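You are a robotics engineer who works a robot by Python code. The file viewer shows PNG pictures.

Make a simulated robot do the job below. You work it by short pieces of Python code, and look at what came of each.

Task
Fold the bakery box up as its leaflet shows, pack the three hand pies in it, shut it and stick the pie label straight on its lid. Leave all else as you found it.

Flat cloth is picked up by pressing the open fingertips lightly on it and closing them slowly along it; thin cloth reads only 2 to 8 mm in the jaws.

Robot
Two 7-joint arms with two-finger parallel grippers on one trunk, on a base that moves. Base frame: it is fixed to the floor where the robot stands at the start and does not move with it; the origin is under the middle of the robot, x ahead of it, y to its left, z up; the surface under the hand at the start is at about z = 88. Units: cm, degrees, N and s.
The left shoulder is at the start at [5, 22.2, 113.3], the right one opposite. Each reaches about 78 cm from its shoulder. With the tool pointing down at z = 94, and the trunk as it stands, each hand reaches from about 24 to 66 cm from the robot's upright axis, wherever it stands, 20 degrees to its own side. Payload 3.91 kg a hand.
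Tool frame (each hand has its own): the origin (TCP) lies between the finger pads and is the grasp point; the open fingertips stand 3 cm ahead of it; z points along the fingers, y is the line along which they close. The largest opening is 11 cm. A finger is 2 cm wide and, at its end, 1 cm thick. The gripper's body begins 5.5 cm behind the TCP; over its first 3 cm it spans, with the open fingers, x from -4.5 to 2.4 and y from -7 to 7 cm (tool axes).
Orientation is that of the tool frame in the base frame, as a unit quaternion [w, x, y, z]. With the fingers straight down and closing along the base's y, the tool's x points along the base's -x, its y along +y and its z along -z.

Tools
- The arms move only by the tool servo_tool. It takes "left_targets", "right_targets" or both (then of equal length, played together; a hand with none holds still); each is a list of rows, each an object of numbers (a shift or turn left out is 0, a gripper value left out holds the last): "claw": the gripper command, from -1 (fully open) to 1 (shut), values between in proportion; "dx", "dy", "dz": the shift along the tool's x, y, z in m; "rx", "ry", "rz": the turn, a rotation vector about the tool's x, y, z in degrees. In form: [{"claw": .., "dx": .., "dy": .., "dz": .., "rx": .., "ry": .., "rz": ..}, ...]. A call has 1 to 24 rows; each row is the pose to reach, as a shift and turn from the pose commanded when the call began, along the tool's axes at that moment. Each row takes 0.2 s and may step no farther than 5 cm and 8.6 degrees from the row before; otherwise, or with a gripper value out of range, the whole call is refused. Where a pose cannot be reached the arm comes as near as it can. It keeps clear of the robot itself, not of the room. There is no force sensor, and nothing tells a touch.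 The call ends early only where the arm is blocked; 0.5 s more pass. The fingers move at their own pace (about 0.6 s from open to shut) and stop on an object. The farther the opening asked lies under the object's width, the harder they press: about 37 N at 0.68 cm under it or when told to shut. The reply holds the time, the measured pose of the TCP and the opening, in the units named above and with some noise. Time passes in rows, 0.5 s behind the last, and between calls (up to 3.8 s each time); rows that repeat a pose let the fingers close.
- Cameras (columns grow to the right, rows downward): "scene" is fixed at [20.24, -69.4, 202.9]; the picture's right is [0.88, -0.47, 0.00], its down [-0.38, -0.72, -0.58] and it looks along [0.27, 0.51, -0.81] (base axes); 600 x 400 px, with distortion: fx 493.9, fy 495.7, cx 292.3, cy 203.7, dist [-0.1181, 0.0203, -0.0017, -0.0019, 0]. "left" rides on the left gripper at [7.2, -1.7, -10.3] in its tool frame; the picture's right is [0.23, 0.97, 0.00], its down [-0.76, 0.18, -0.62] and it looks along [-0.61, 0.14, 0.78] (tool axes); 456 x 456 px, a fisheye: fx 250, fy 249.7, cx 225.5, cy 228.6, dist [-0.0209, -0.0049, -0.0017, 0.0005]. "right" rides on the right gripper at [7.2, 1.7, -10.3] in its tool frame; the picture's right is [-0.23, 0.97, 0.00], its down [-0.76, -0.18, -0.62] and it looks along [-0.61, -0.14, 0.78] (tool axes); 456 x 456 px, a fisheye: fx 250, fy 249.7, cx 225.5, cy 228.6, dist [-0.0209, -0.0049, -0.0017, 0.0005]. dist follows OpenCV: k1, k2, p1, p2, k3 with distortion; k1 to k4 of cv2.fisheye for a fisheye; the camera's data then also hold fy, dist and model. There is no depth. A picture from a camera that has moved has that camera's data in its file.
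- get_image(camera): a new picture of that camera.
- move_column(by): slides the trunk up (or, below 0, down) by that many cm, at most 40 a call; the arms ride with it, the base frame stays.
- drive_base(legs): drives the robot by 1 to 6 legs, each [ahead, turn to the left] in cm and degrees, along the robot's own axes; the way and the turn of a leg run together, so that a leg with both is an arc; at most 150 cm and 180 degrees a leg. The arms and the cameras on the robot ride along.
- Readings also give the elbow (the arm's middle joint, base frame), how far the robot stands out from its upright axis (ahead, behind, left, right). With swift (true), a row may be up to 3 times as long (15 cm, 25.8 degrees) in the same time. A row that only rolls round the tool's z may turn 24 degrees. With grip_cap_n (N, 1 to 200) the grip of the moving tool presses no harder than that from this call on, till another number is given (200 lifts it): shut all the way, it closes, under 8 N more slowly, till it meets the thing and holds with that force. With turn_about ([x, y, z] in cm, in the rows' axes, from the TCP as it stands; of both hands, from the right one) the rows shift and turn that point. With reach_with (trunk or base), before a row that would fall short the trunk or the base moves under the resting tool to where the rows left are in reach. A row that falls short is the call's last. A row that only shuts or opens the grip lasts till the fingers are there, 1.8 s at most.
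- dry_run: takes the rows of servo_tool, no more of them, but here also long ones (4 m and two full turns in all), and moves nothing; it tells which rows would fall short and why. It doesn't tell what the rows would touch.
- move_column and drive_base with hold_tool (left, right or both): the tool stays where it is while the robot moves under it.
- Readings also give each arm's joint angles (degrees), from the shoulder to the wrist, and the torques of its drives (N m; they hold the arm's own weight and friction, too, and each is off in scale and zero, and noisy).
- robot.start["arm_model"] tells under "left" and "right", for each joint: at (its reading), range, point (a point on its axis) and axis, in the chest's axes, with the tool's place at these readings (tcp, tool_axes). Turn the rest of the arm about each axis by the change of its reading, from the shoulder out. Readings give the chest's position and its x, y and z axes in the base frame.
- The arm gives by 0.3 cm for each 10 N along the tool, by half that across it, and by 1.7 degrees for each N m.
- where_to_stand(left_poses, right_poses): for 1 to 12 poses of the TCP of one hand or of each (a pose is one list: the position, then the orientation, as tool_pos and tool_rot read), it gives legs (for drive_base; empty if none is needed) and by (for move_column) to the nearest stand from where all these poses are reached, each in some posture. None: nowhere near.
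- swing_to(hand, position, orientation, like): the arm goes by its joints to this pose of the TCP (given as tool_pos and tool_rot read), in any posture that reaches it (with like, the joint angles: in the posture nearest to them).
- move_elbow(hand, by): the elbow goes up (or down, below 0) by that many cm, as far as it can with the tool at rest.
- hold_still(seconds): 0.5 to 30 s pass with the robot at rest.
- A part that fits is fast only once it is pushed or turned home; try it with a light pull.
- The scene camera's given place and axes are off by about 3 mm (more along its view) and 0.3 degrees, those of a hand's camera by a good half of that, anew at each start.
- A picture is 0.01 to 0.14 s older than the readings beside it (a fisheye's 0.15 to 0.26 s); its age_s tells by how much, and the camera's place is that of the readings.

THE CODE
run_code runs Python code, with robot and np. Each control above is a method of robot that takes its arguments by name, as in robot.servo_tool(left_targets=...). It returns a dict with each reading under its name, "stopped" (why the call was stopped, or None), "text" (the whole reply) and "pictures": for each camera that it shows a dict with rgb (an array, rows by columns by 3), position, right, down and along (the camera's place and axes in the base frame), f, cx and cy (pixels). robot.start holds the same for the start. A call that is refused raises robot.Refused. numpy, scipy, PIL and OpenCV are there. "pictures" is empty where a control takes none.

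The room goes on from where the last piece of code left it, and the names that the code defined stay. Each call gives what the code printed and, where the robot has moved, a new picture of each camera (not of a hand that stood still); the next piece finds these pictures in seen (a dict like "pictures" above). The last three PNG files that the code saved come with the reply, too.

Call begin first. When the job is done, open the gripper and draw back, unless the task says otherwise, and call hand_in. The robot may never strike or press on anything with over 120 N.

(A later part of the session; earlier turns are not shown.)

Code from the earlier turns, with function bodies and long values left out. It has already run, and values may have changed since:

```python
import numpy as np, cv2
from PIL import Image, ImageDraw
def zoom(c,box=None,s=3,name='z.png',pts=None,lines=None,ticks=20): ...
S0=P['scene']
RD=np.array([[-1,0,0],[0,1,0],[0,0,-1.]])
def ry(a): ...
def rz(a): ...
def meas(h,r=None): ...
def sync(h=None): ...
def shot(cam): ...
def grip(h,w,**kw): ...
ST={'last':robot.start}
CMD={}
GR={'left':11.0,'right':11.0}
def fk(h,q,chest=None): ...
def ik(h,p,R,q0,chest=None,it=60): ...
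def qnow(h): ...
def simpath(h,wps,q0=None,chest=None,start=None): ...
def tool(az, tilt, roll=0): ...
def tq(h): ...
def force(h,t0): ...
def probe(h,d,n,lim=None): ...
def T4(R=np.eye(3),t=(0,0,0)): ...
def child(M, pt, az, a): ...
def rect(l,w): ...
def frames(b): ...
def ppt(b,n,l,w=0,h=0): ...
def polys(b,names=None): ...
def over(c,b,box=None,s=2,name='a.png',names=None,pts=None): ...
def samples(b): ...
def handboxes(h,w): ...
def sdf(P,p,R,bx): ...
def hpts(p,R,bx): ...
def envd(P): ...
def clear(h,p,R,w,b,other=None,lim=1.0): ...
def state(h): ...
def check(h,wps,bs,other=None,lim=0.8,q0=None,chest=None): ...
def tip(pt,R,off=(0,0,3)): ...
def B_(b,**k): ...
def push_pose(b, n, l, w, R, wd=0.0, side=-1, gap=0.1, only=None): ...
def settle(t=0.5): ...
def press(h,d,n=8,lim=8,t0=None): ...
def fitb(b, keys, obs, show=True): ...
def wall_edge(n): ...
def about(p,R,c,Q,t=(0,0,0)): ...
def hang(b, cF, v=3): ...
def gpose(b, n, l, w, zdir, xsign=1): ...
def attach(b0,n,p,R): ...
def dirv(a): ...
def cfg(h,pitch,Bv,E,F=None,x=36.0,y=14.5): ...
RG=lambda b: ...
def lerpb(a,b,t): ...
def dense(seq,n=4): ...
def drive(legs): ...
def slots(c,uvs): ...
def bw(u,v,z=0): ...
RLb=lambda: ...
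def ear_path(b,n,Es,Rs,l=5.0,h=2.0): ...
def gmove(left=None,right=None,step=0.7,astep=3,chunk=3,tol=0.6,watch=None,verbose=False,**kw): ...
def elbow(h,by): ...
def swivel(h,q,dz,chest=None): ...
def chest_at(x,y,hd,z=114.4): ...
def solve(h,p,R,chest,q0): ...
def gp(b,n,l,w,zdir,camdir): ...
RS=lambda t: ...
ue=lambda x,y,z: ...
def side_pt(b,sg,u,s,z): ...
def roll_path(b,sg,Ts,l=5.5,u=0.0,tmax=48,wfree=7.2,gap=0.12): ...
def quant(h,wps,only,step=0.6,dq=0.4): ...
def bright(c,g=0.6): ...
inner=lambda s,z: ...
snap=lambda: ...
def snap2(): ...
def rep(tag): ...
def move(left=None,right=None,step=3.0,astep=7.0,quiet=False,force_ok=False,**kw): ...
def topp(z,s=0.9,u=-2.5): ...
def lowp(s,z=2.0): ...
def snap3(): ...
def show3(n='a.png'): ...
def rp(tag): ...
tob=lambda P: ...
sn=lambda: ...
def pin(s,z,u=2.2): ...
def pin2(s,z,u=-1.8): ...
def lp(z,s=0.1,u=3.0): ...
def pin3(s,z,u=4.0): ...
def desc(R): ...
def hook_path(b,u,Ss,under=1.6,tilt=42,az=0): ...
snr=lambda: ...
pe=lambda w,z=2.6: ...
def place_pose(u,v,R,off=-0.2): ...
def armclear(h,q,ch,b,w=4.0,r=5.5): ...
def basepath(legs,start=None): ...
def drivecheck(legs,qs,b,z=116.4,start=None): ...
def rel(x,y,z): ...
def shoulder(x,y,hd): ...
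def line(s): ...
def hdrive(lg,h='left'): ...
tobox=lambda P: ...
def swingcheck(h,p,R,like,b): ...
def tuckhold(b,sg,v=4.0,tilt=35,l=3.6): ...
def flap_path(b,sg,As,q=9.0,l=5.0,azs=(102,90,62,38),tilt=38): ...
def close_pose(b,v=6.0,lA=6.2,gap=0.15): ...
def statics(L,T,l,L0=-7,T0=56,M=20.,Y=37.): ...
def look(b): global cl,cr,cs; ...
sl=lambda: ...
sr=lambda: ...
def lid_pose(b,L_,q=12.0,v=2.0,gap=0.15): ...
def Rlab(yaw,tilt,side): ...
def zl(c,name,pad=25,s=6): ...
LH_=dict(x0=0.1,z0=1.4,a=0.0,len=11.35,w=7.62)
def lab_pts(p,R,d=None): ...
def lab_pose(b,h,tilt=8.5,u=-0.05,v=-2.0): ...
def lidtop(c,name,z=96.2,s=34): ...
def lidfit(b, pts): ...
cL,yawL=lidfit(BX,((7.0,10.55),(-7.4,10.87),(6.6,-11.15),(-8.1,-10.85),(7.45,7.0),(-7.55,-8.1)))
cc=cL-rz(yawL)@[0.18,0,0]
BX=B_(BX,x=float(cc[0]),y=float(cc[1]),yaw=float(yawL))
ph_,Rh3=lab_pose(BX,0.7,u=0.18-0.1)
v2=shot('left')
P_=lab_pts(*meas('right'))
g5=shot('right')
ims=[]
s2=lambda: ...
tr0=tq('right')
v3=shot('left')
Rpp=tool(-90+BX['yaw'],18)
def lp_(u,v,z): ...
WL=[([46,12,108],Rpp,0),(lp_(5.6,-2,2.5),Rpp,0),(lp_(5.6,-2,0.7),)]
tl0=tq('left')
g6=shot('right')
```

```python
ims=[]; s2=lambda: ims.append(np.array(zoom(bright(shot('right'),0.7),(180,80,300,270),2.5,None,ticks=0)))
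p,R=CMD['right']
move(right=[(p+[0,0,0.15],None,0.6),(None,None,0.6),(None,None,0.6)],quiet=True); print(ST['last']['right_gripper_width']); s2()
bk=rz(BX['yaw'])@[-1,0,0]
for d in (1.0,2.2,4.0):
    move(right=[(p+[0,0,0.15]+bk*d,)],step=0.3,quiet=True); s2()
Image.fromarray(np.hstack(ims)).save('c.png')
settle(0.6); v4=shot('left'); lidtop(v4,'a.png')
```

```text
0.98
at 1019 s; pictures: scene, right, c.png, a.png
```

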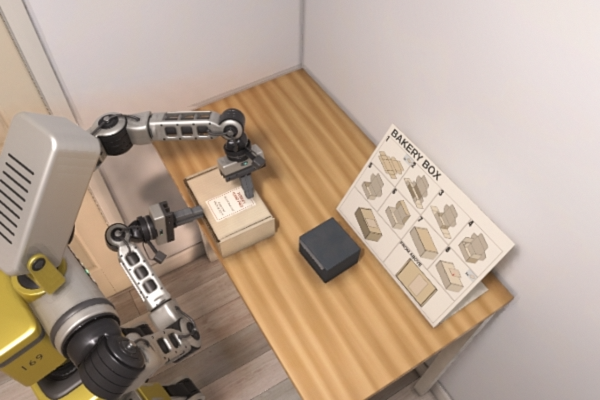

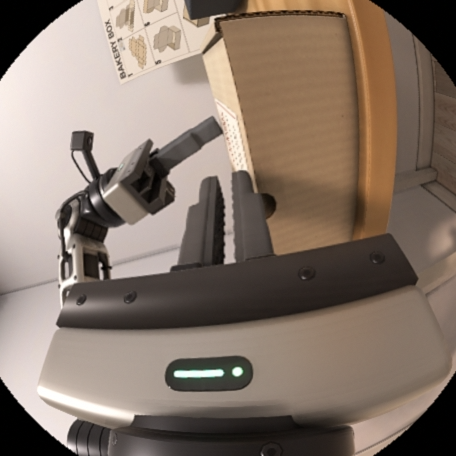

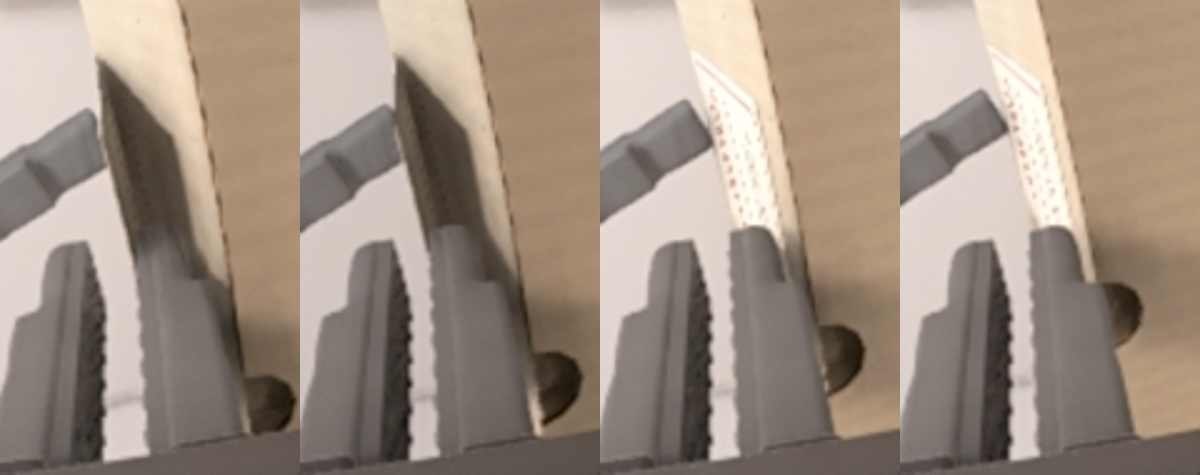

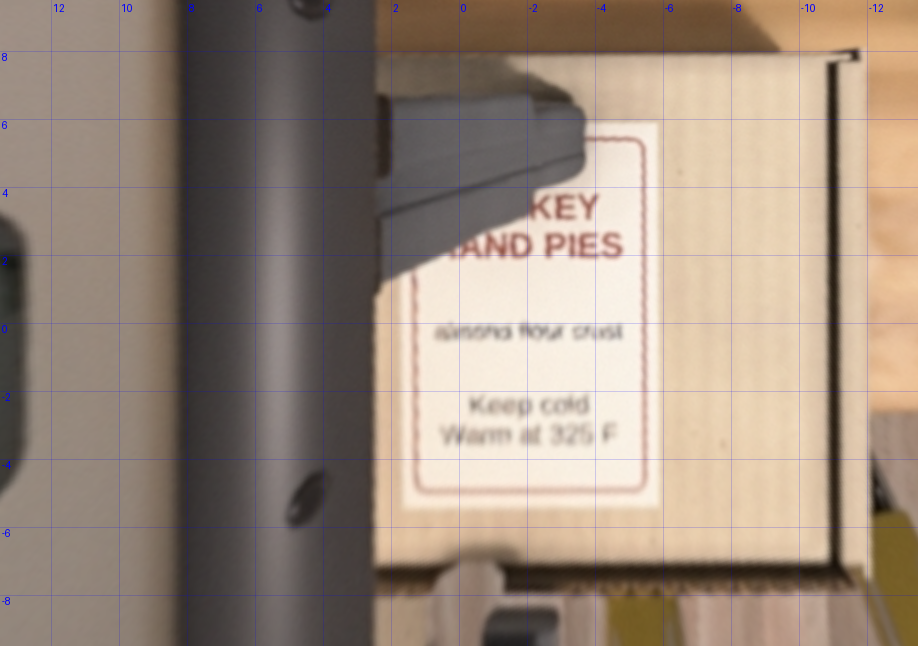

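```python
p,R=CMD['right']
WR=[(p+[0,0,3],None,2),(p+[4,-14,5],Rlab(5,15,-1),2),([42,-22,103],Rlab(5,15,-1),4)]
check('right',WR,BX,lim=2)
move(right=WR,step=2,quiet=True)
def dab(u,v,lim=7.0,hold=1.5):
    move(left=[(lp_(u,v,1.2),),(lp_(u,v,0.5),)],step=1.5,quiet=True); settle(0.5); t0=tq('left')
    for z in np.arange(0.1,-0.85,-0.13):
        move(left=[(lp_(u,v,z),)],quiet=True); F=force('left',t0)
        if F[2]>lim: break
    settle(hold); print((u,v),'z %.2f'%z,'meas %.2f'%(meas('left')[0][2]-lp_(u,v,0)[2]),force('left',t0).round(1))
    move(left=[(lp_(u,v,1.2),)],step=0.7,quiet=True)
move(left=[(lp_(5.6,-2,1.2),)],step=0.6,quiet=True)
dab(0.2,-2.0)
settle(0.5); v5=shot('left'); lidtop(v5,'a.png')
```

```text
0 [ 31.7   5.9 101.2]  [  30  -12  -73  103  -59 -104  -29] el [ 17 -20  91] {}
1 [ 35.7  -8.1 103.2]  [  26   12  -59  135  -42 -102  -41] el [ 19 -32  90] {}
2 [ 42. -22. 103.] IKERR 0.1 [ 15  44 -32 144 -15 -84 -33] el [ 17 -48  95] {}
!! ['right hand out of reach, approached as far as the arm can: row 17 (row 17: joint 4 at its end (1 is at the shoulder); short by 1.0 cm and 0.0 degrees)']
left p [47.87  6.19 99.33] err [-0.09  0.12 -0.08] ang 0.1 w 0.0 q [90.8, 12.7, -88.4, 54.8, -74.5, 83.4, -62.2] elb [21.39, 23.48, 116.68]
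right p [ 41.01 -19.26 103.09] err [-0.99  2.74  0.09] ang 0.2 w 3.71 q [12.4, 30.0, -31.8, 143.9, -22.6, -85.3, -43.2] elb [15.64, -43.0, 90.4]
t 1023.2 chest [-5.41, -10.96, 115.95] stopped None
Traceback (most recent call last):
  File "code217", line 4, in <module>
    move(right=WR,step=2,quiet=True)
    ~~~~^^^^^^^^^^^^^^^^^^^^^^^^^^^^
RuntimeError: short
at 1023 s; pictures: scene, right
```

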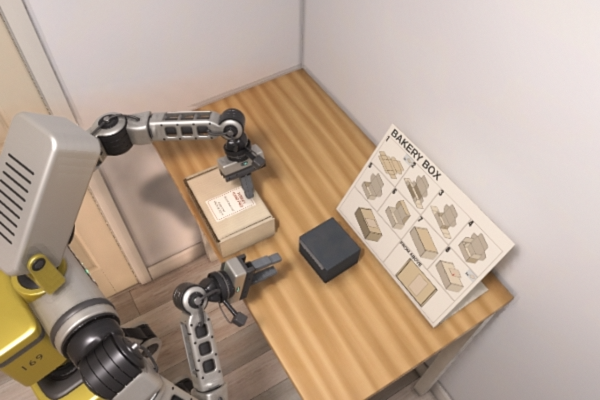

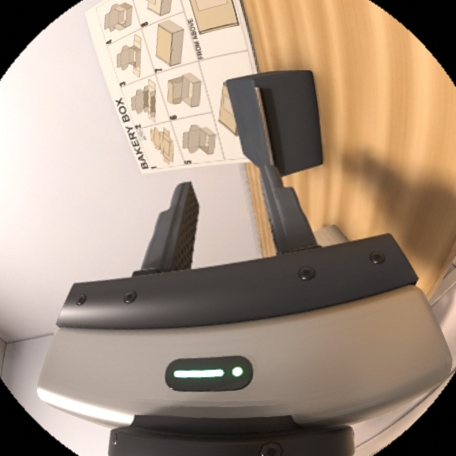

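```python
sync('right'); GR['right']=3.7
def dab(u,v,lim=7.0,hold=1.5):
    move(left=[(lp_(u,v,1.2),),(lp_(u,v,0.5),)],step=1.5,quiet=True); settle(0.5); t0=tq('left')
    for z in np.arange(0.1,-0.85,-0.13):
        move(left=[(lp_(u,v,z),)],quiet=True); F=force('left',t0)
        if F[2]>lim: break
    settle(hold); print((u,v),'z %.2f'%z,'meas %.2f'%(meas('left')[0][2]-lp_(u,v,0)[2]),force('left',t0).round(1))
    move(left=[(lp_(u,v,1.2),)],step=0.7,quiet=True)
move(left=[(lp_(5.6,-2,1.2),)],step=0.6,quiet=True)
dab(0.2,-2.0)
settle(0.5); v5=shot('left'); lidtop(v5,'a.png')
```

```text
(0.2, -2.0) z -0.55 meas -0.23 [ 0.3 -0.3  6.6]
at 1032 s; pictures: scene, left, a.png
```

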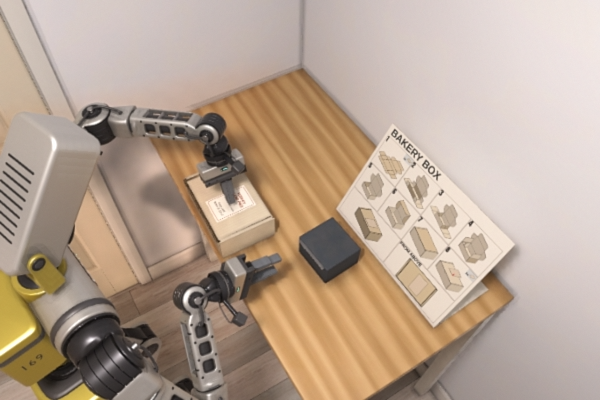

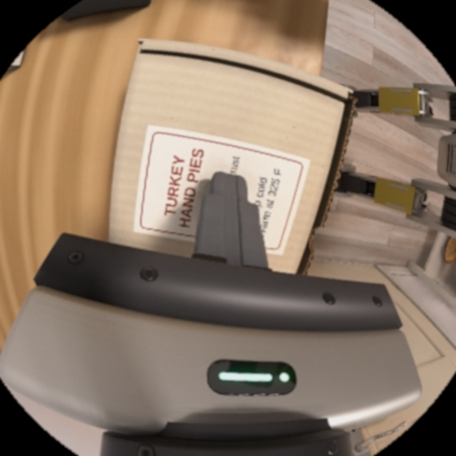

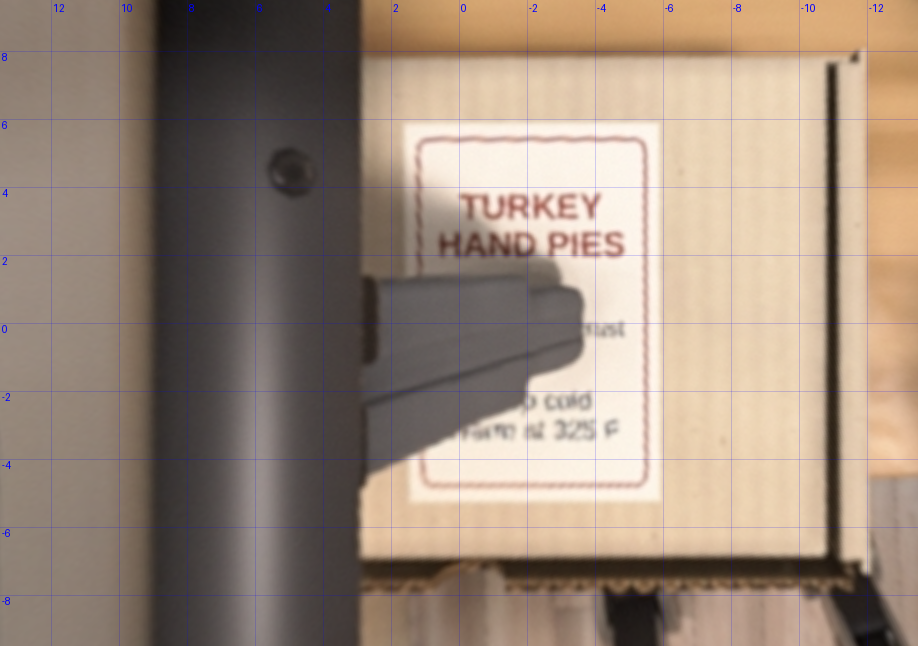

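```python
def dab(u,v,lim=7.0,hold=1.5):
    zs=-0.03*(7.6-u)
    move(left=[(lp_(u,v,1.2),),(lp_(u,v,zs+0.5),)],step=1.5,quiet=True); settle(0.5); t0=tq('left')
    for z in zs+np.arange(0.1,-0.6,-0.13):
        move(left=[(lp_(u,v,z),)],quiet=True); F=force('left',t0)
        if F[2]>lim: break
    settle(hold); print((u,v),'z %.2f'%z,'meas %.2f'%(meas('left')[0][2]-lp_(u,v,0)[2]),force('left',t0).round(1))
    move(left=[(lp_(u,v,1.2),)],step=0.7,quiet=True)
for u,v in ((4.3,-4.4),(4.3,0.3),(0.2,0.3),(-3.8,0.3),(-3.8,-4.4),(0.2,-4.4)): dab(u,v)
move(left=[(lp_(0,2,5),),([42,12,108],tool(-89,22),9)],step=2,quiet=True); settle(1.0)
v6=shot('left'); lidtop(v6,'a.png')
```

```text
(4.3, -4.4) z -0.52 meas -0.10 [-0.9  0.7  6.6]
(4.3, 0.3) z -0.39 meas -0.05 [-0.6  0.4  6.8]
(0.2, 0.3) z -0.77 meas -0.26 [-0.7  0.6  8.8]
(-3.8, 0.3) z -0.76 meas -0.39 [ 1.7 -0.9  6.6]
(-3.8, -4.4) z -0.89 meas -0.35 [0.8 1.  9.1]
(0.2, -4.4) z -0.64 meas -0.29 [-1.1  1.2  7.8]
at 1073 s; pictures: scene, left, a.png
```

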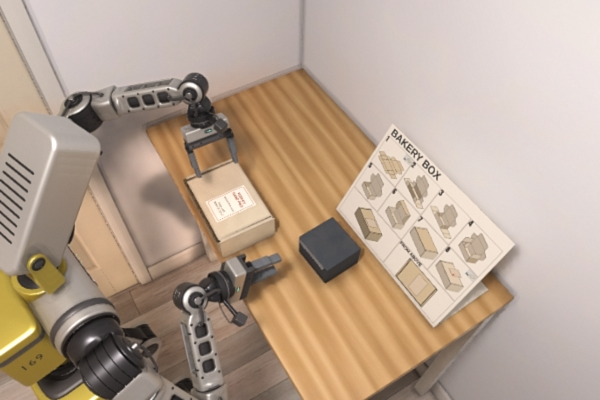

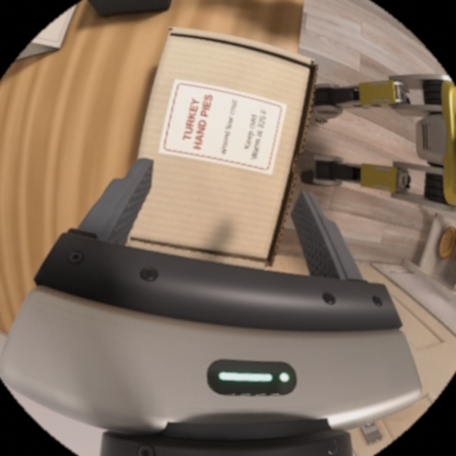

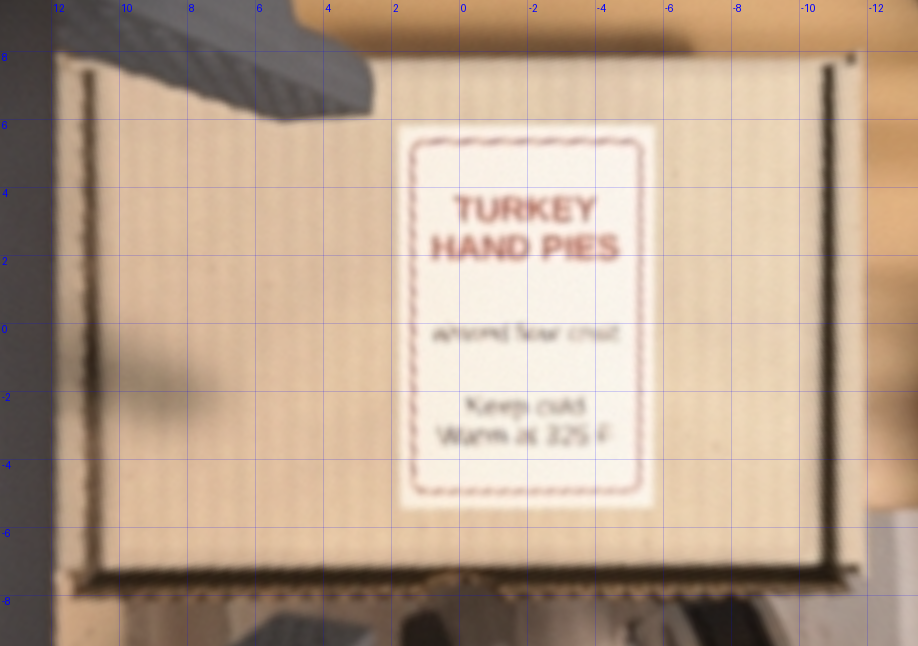

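```python
grip('left',0,grip_cap_n=20)
u,v=0.2,-2.0
move(left=[(lp_(u,v,4),Rpp,0),(lp_(u,v,0.4),)],step=1.5,quiet=True); settle(0.6); t0=tq('left'); a0=shot('left')
for z in np.arange(0.0,-0.7,-0.1):
    move(left=[(lp_(u,v,z),)],quiet=True); F=force('left',t0)
    if F[2]>3 and z<-0.2: break
print(z,F.round(1)); a1=shot('left')
for du in (0.2,0.4,0.6):
    move(left=[(lp_(u+du,v,z),)],quiet=True); print(force('left',t0).round(1),(meas('left')[0]-CMD['left'][0]).round(2))
settle(0.5); a2=shot('left')
move(left=[(lp_(u+0.6,v,1.2),)],step=0.6,quiet=True)
move(left=[(lp_(0,2,5),),([42,12,108],tool(-89,22),9)],step=2,quiet=True); settle(1.0)
v7=shot('left'); lidtop(v7,'a.png')
Image.fromarray(np.hstack([np.array(lidtop(c,'t.png').crop((380,0,918,646))) for c in (a1,a2)])).save('b.png')
```

```text
left width 0.0
-0.5 [ 1.4 -0.6  4.1]
[-3.5  0.8  4.8] [0.02 0.03 0.36]
[-3.5  0.9  4.8] [-0.06 -0.05  0.32]
[-3.7  1.2  4.8] [-0.14  0.13  0.35]
at 1089 s; pictures: scene, a.png, t.png, b.png
```

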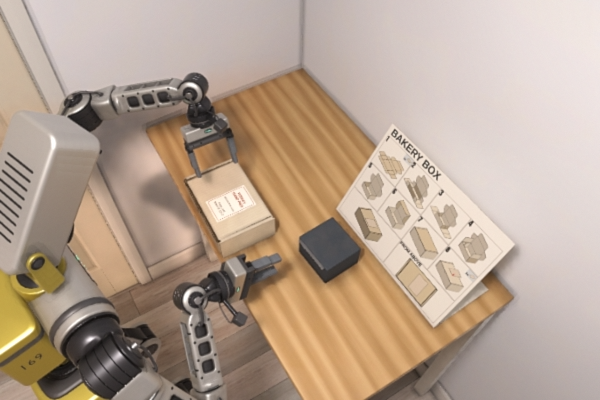

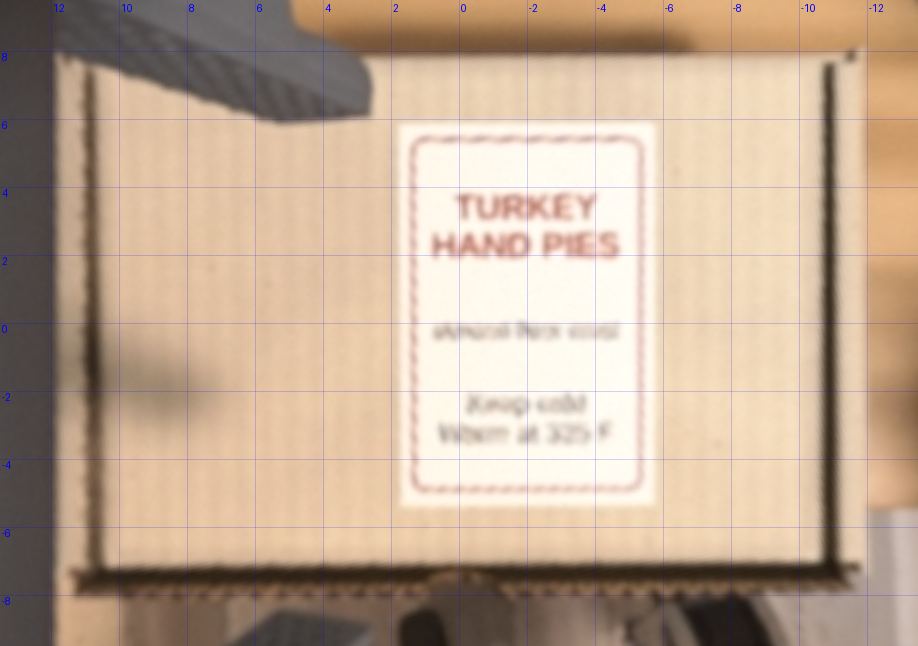

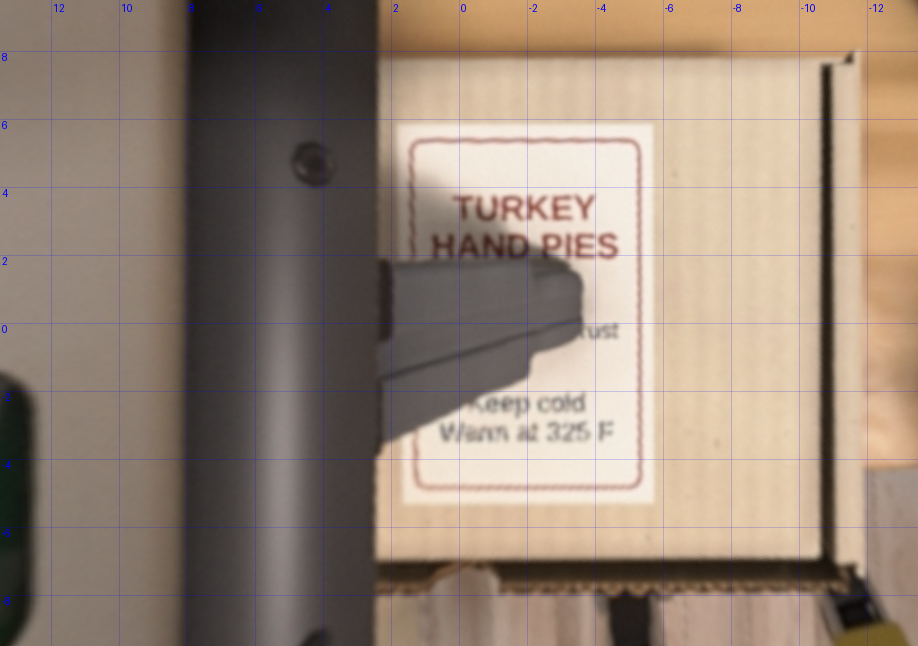

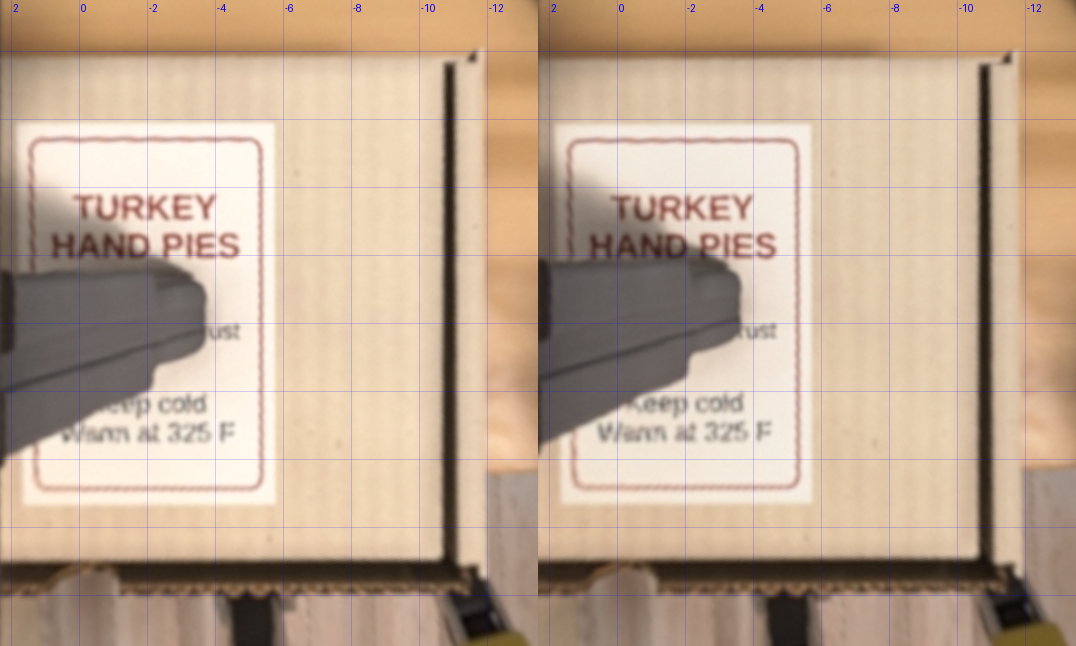

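```python
Rpu=rz(BX['yaw'])@ry(-18)@RD
def pu(du,z=2.3): return tip(bw(-7.95+du,0.2,z),Rpu,(-1,0,3))
WL=[([34,12,110],rz(45)@ry(-10)@RD,7),(pu(-2.5,11),Rpu,7),(pu(-1.8),),(pu(-0.3),)]
q=check('left',WL,B_(BX,F=84.5),lim=2.5)
q=check('left',[(pu(5),Rpu,7)],B_(BX,x=BX['x']+5.1,F=84.5),lim=2.5,q0=q)
```

```text
0 [ 34.  12. 110.]  [107  33 -87 103 -83 100 -80] el [ 14  32 124] {}
1 [ 30.    8.  101.7]  [  98   39  -91  125 -100   84 -107] el [ 13  35 120] {}
2 [30.7  8.  93. ]  [  88   38  -99  123 -114   77 -105] el [ 14  34 115] {'f+:F': 1.9, 'f-:F': 1.9}
3 [32.2  8.1 93. ]  [  88   36  -99  120 -113   76 -107] el [ 14  34 115] {'f+:floor': 2.4, 'f+:F': 0.4, 'f+:T': 1.1, 'f+:table': 2.1, 'f-:floor': 2.4, 'f-:F': 0.4, 'f-:T': 1.1, 'f-:table': 2.2}
0 [37.5  8.1 93. ]  [  88   32  -98  107 -110   74 -115] el [ 16  32 115] {'f+:floor': 2.3, 'f+:F': 0.3, 'f+:T': 0.9, 'f+:table': 1.8, 'f+:pie1': 0.1, 'f+:pie2': -0.1, 'f+:L': 2.4, 'f-:floor': 2.3, 'f-:F': 0.3, 'f-:T': 0.9, 'f-:table': 1.8, 'f-:pie0': 0.8, 'f-:pie1': 0.3, 'f-:L': 2.4}
at 1089 s; pictures: none, as the robot has not moved
```

```python
PIES=[np.zeros(3)]*3
move(left=WL[:3],step=2,astep=6,quiet=True); settle(0.6); t0=tq('left')
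for du in (-0.3,0.6,1.5,3.0,5.0):
    ok=gmove(left=[(pu(du),Rpu,7)],step=0.35,chunk=4,tol=0.4); F=force('left',t0); print(du,F.round(1))
    if not ok or abs(F[0])>8: break
p=CMD['left'][0]
move(left=[(p+[-2,0,0.5],),(p+[-3,0,12],)],step=1.5,quiet=True)
BX=B_(BX,x=BX['x']+5.0)
move(left=[([40,10,110],rz(45)@ry(-10)@RD,9),([47,13,108],tool(-89,22),10)],step=2,astep=6); settle(1.0)
v8=shot('left'); lidtop(v8,'a.png')
```

```text
done, worst lag 0.30
-0.3 [-0.6  0.8  0.4]
done, worst lag 0.17
0.6 [-2.   0.9  0.7]
done, worst lag 0.02
1.5 [-1.7  0.5 -0.3]
done, worst lag 0.13
3.0 [-2.1  0.4 -1.2]
done, worst lag 0.28
5.0 [-2.   0.3 -1. ]
left p [ 46.98  13.04 108.18] err [-0.02  0.04  0.18] ang 0.2 w 10.0 q [96.5, 19.9, -81.3, 52.1, -70.9, 94.5, -67.8] elb [19.72, 27.06, 119.54]
right p [ 40.99 -19.31 103.13] err [-0.02 -0.05  0.04] ang 0.0 w 3.71 q [12.1, 29.8, -31.7, 143.8, -22.8, -85.1, -43.3] elb [15.35, -42.67, 90.8]
t 1107.7 chest [-5.25, -10.89, 116.04] stopped None
at 1109 s; pictures: scene, left, a.png
```

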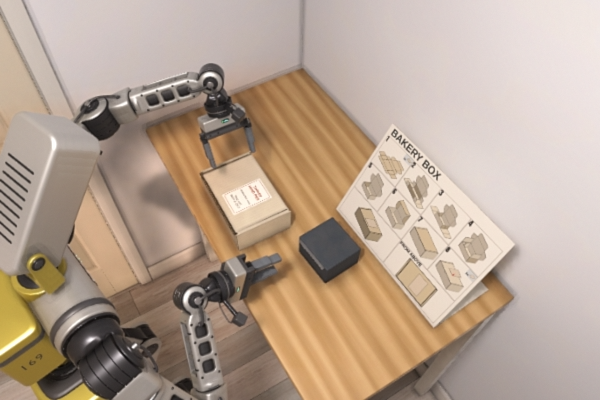

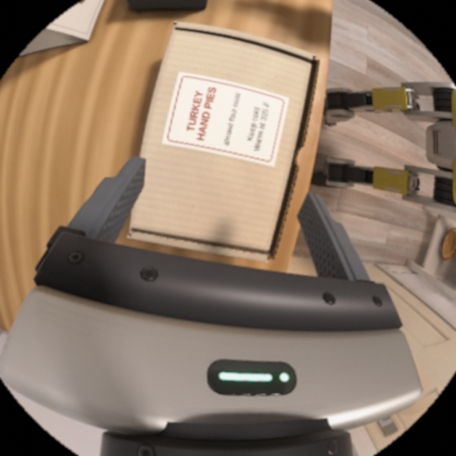

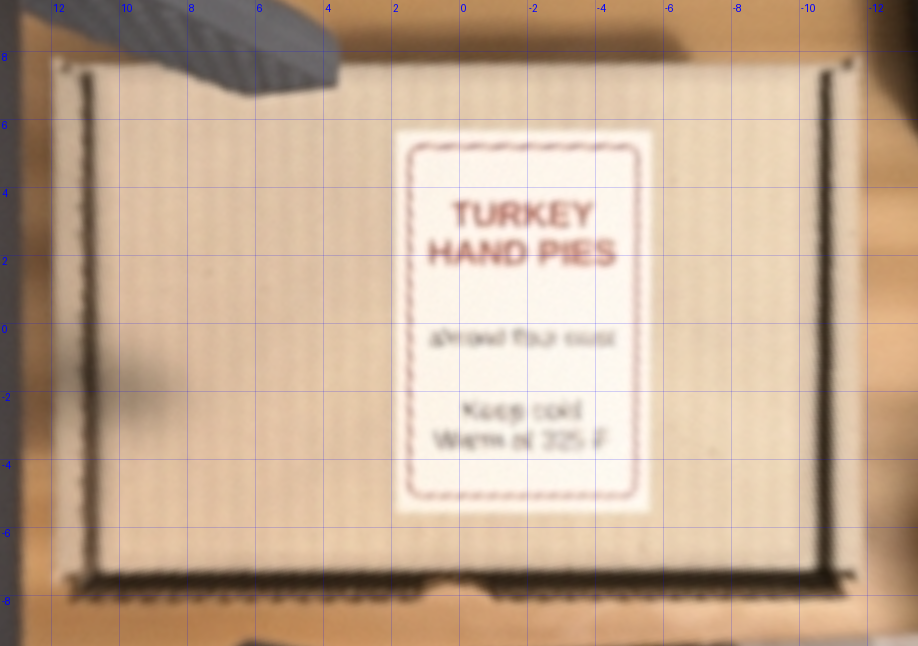

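```python
move(left=[([46,20,113],tool(-80,35),11)],right=[(CMD['right'][0]+[4,2,7],None,11)],step=2,quiet=True,grip_cap_n=200)
settle(1.0); vA=shot('left')
legs=[[-12,0]]
drivecheck(legs,{'left':qnow('left'),'right':qnow('right')},BX,z=116.1)
cA=shot('scene')
drive(legs)
settle(25)
cB=shot('scene'); vB=shot('left')
S0c=S0 if 'rgb' in S0 else S0['scene']
Image.fromarray(np.hstack([np.array(zoom(c,(150,50,530,350),1.6,None,ticks=0)) for c in (S0c,cB)])).save('a.png')
Image.fromarray(np.hstack([np.array(zoom(c,(185,140,305,265),4.5,None,ticks=0)) for c in (cA,cB)])).save('b.png')
over(vA,B_(BX,L=91.5,F=84.5),(120,0,380,220),3.6,'c.png',names=['L','SL','F'])
```

```text
left {}
right {'table': 8.1}
end [-17.  -13.8  14.3]
None [-16.86, -14.04, 14.7]
left p [ 34.41  17.11 113.06] err [0. 0. 0.] ang 0.0 w 11.01 q [97.1, 29.2, -74.8, 48.4, -63.8, 96.8, -68.0] elb [5.05, 28.08, 119.72]
right p [ 33.36 -20.48 109.95] err [0. 0. 0.] ang 0.0 w 11.0 q [30.6, 22.5, -28.9, 137.8, -12.9, -95.0, -52.0] elb [11.7, -40.55, 93.09]
t 1113.9 chest [-16.9, -13.88, 116.01] stopped None
at 1139 s; pictures: scene, right, left, a.png, b.png, c.png
```

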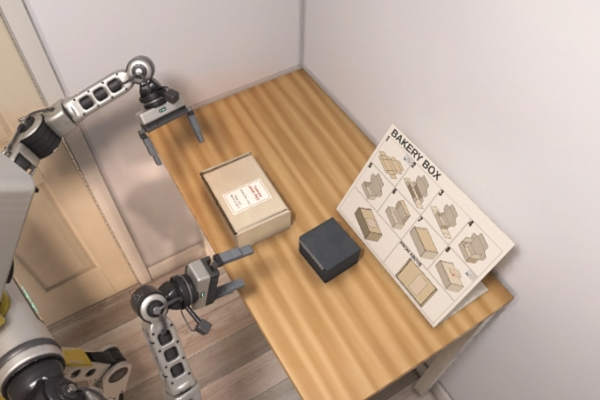

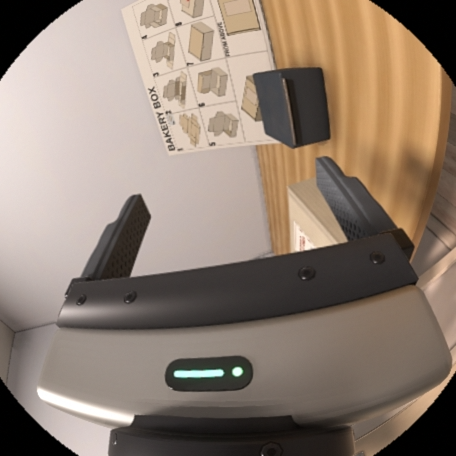

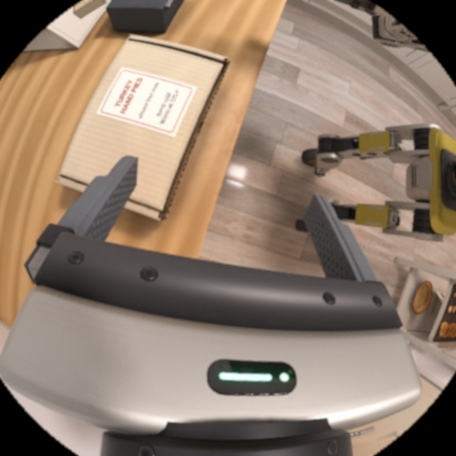

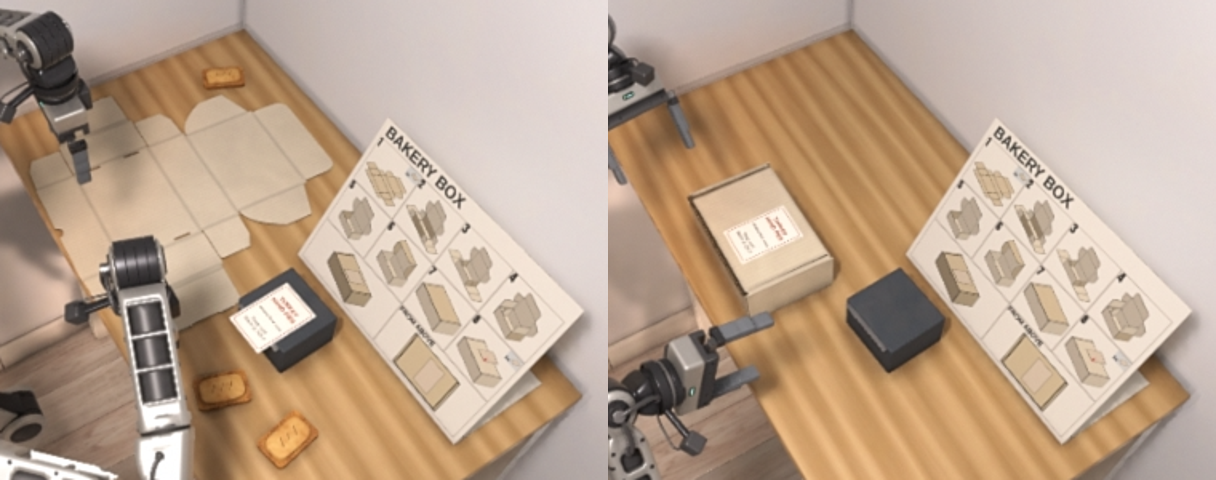

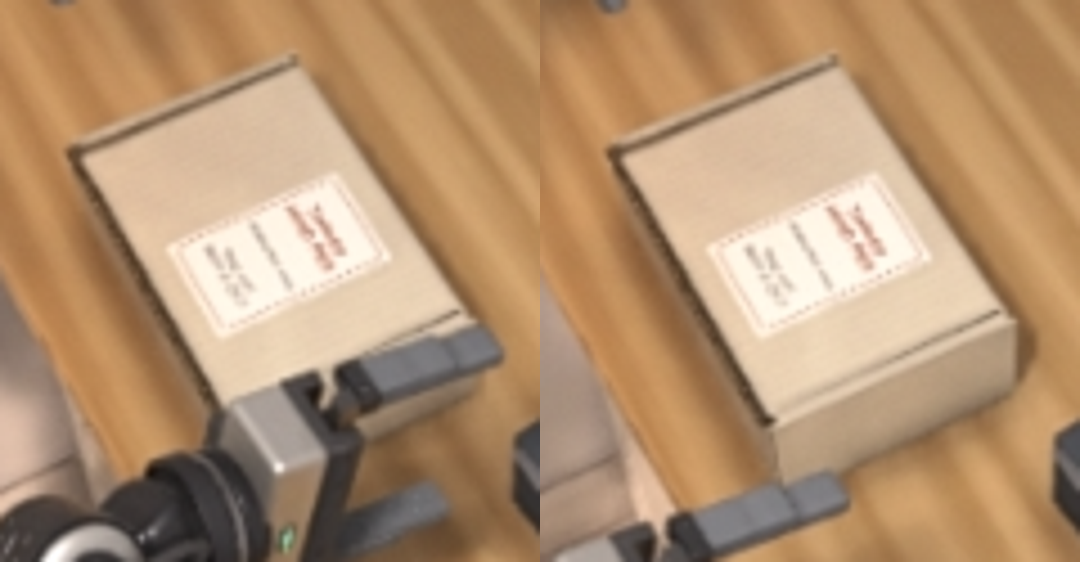

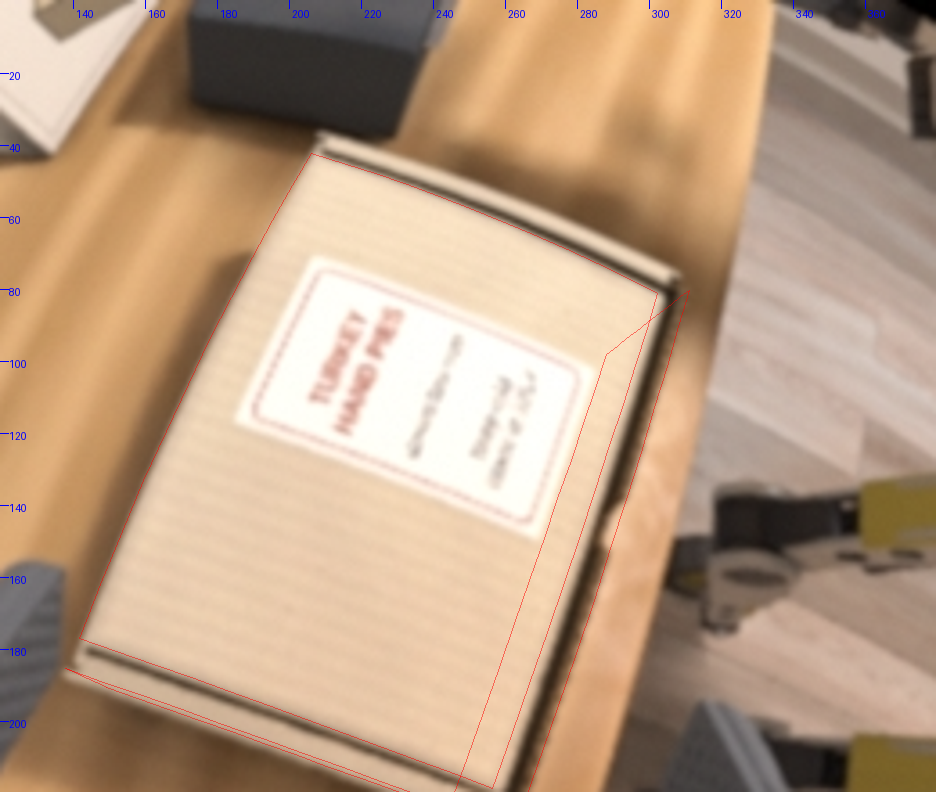

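Request:
hand_in()

```text
Handed in.
```

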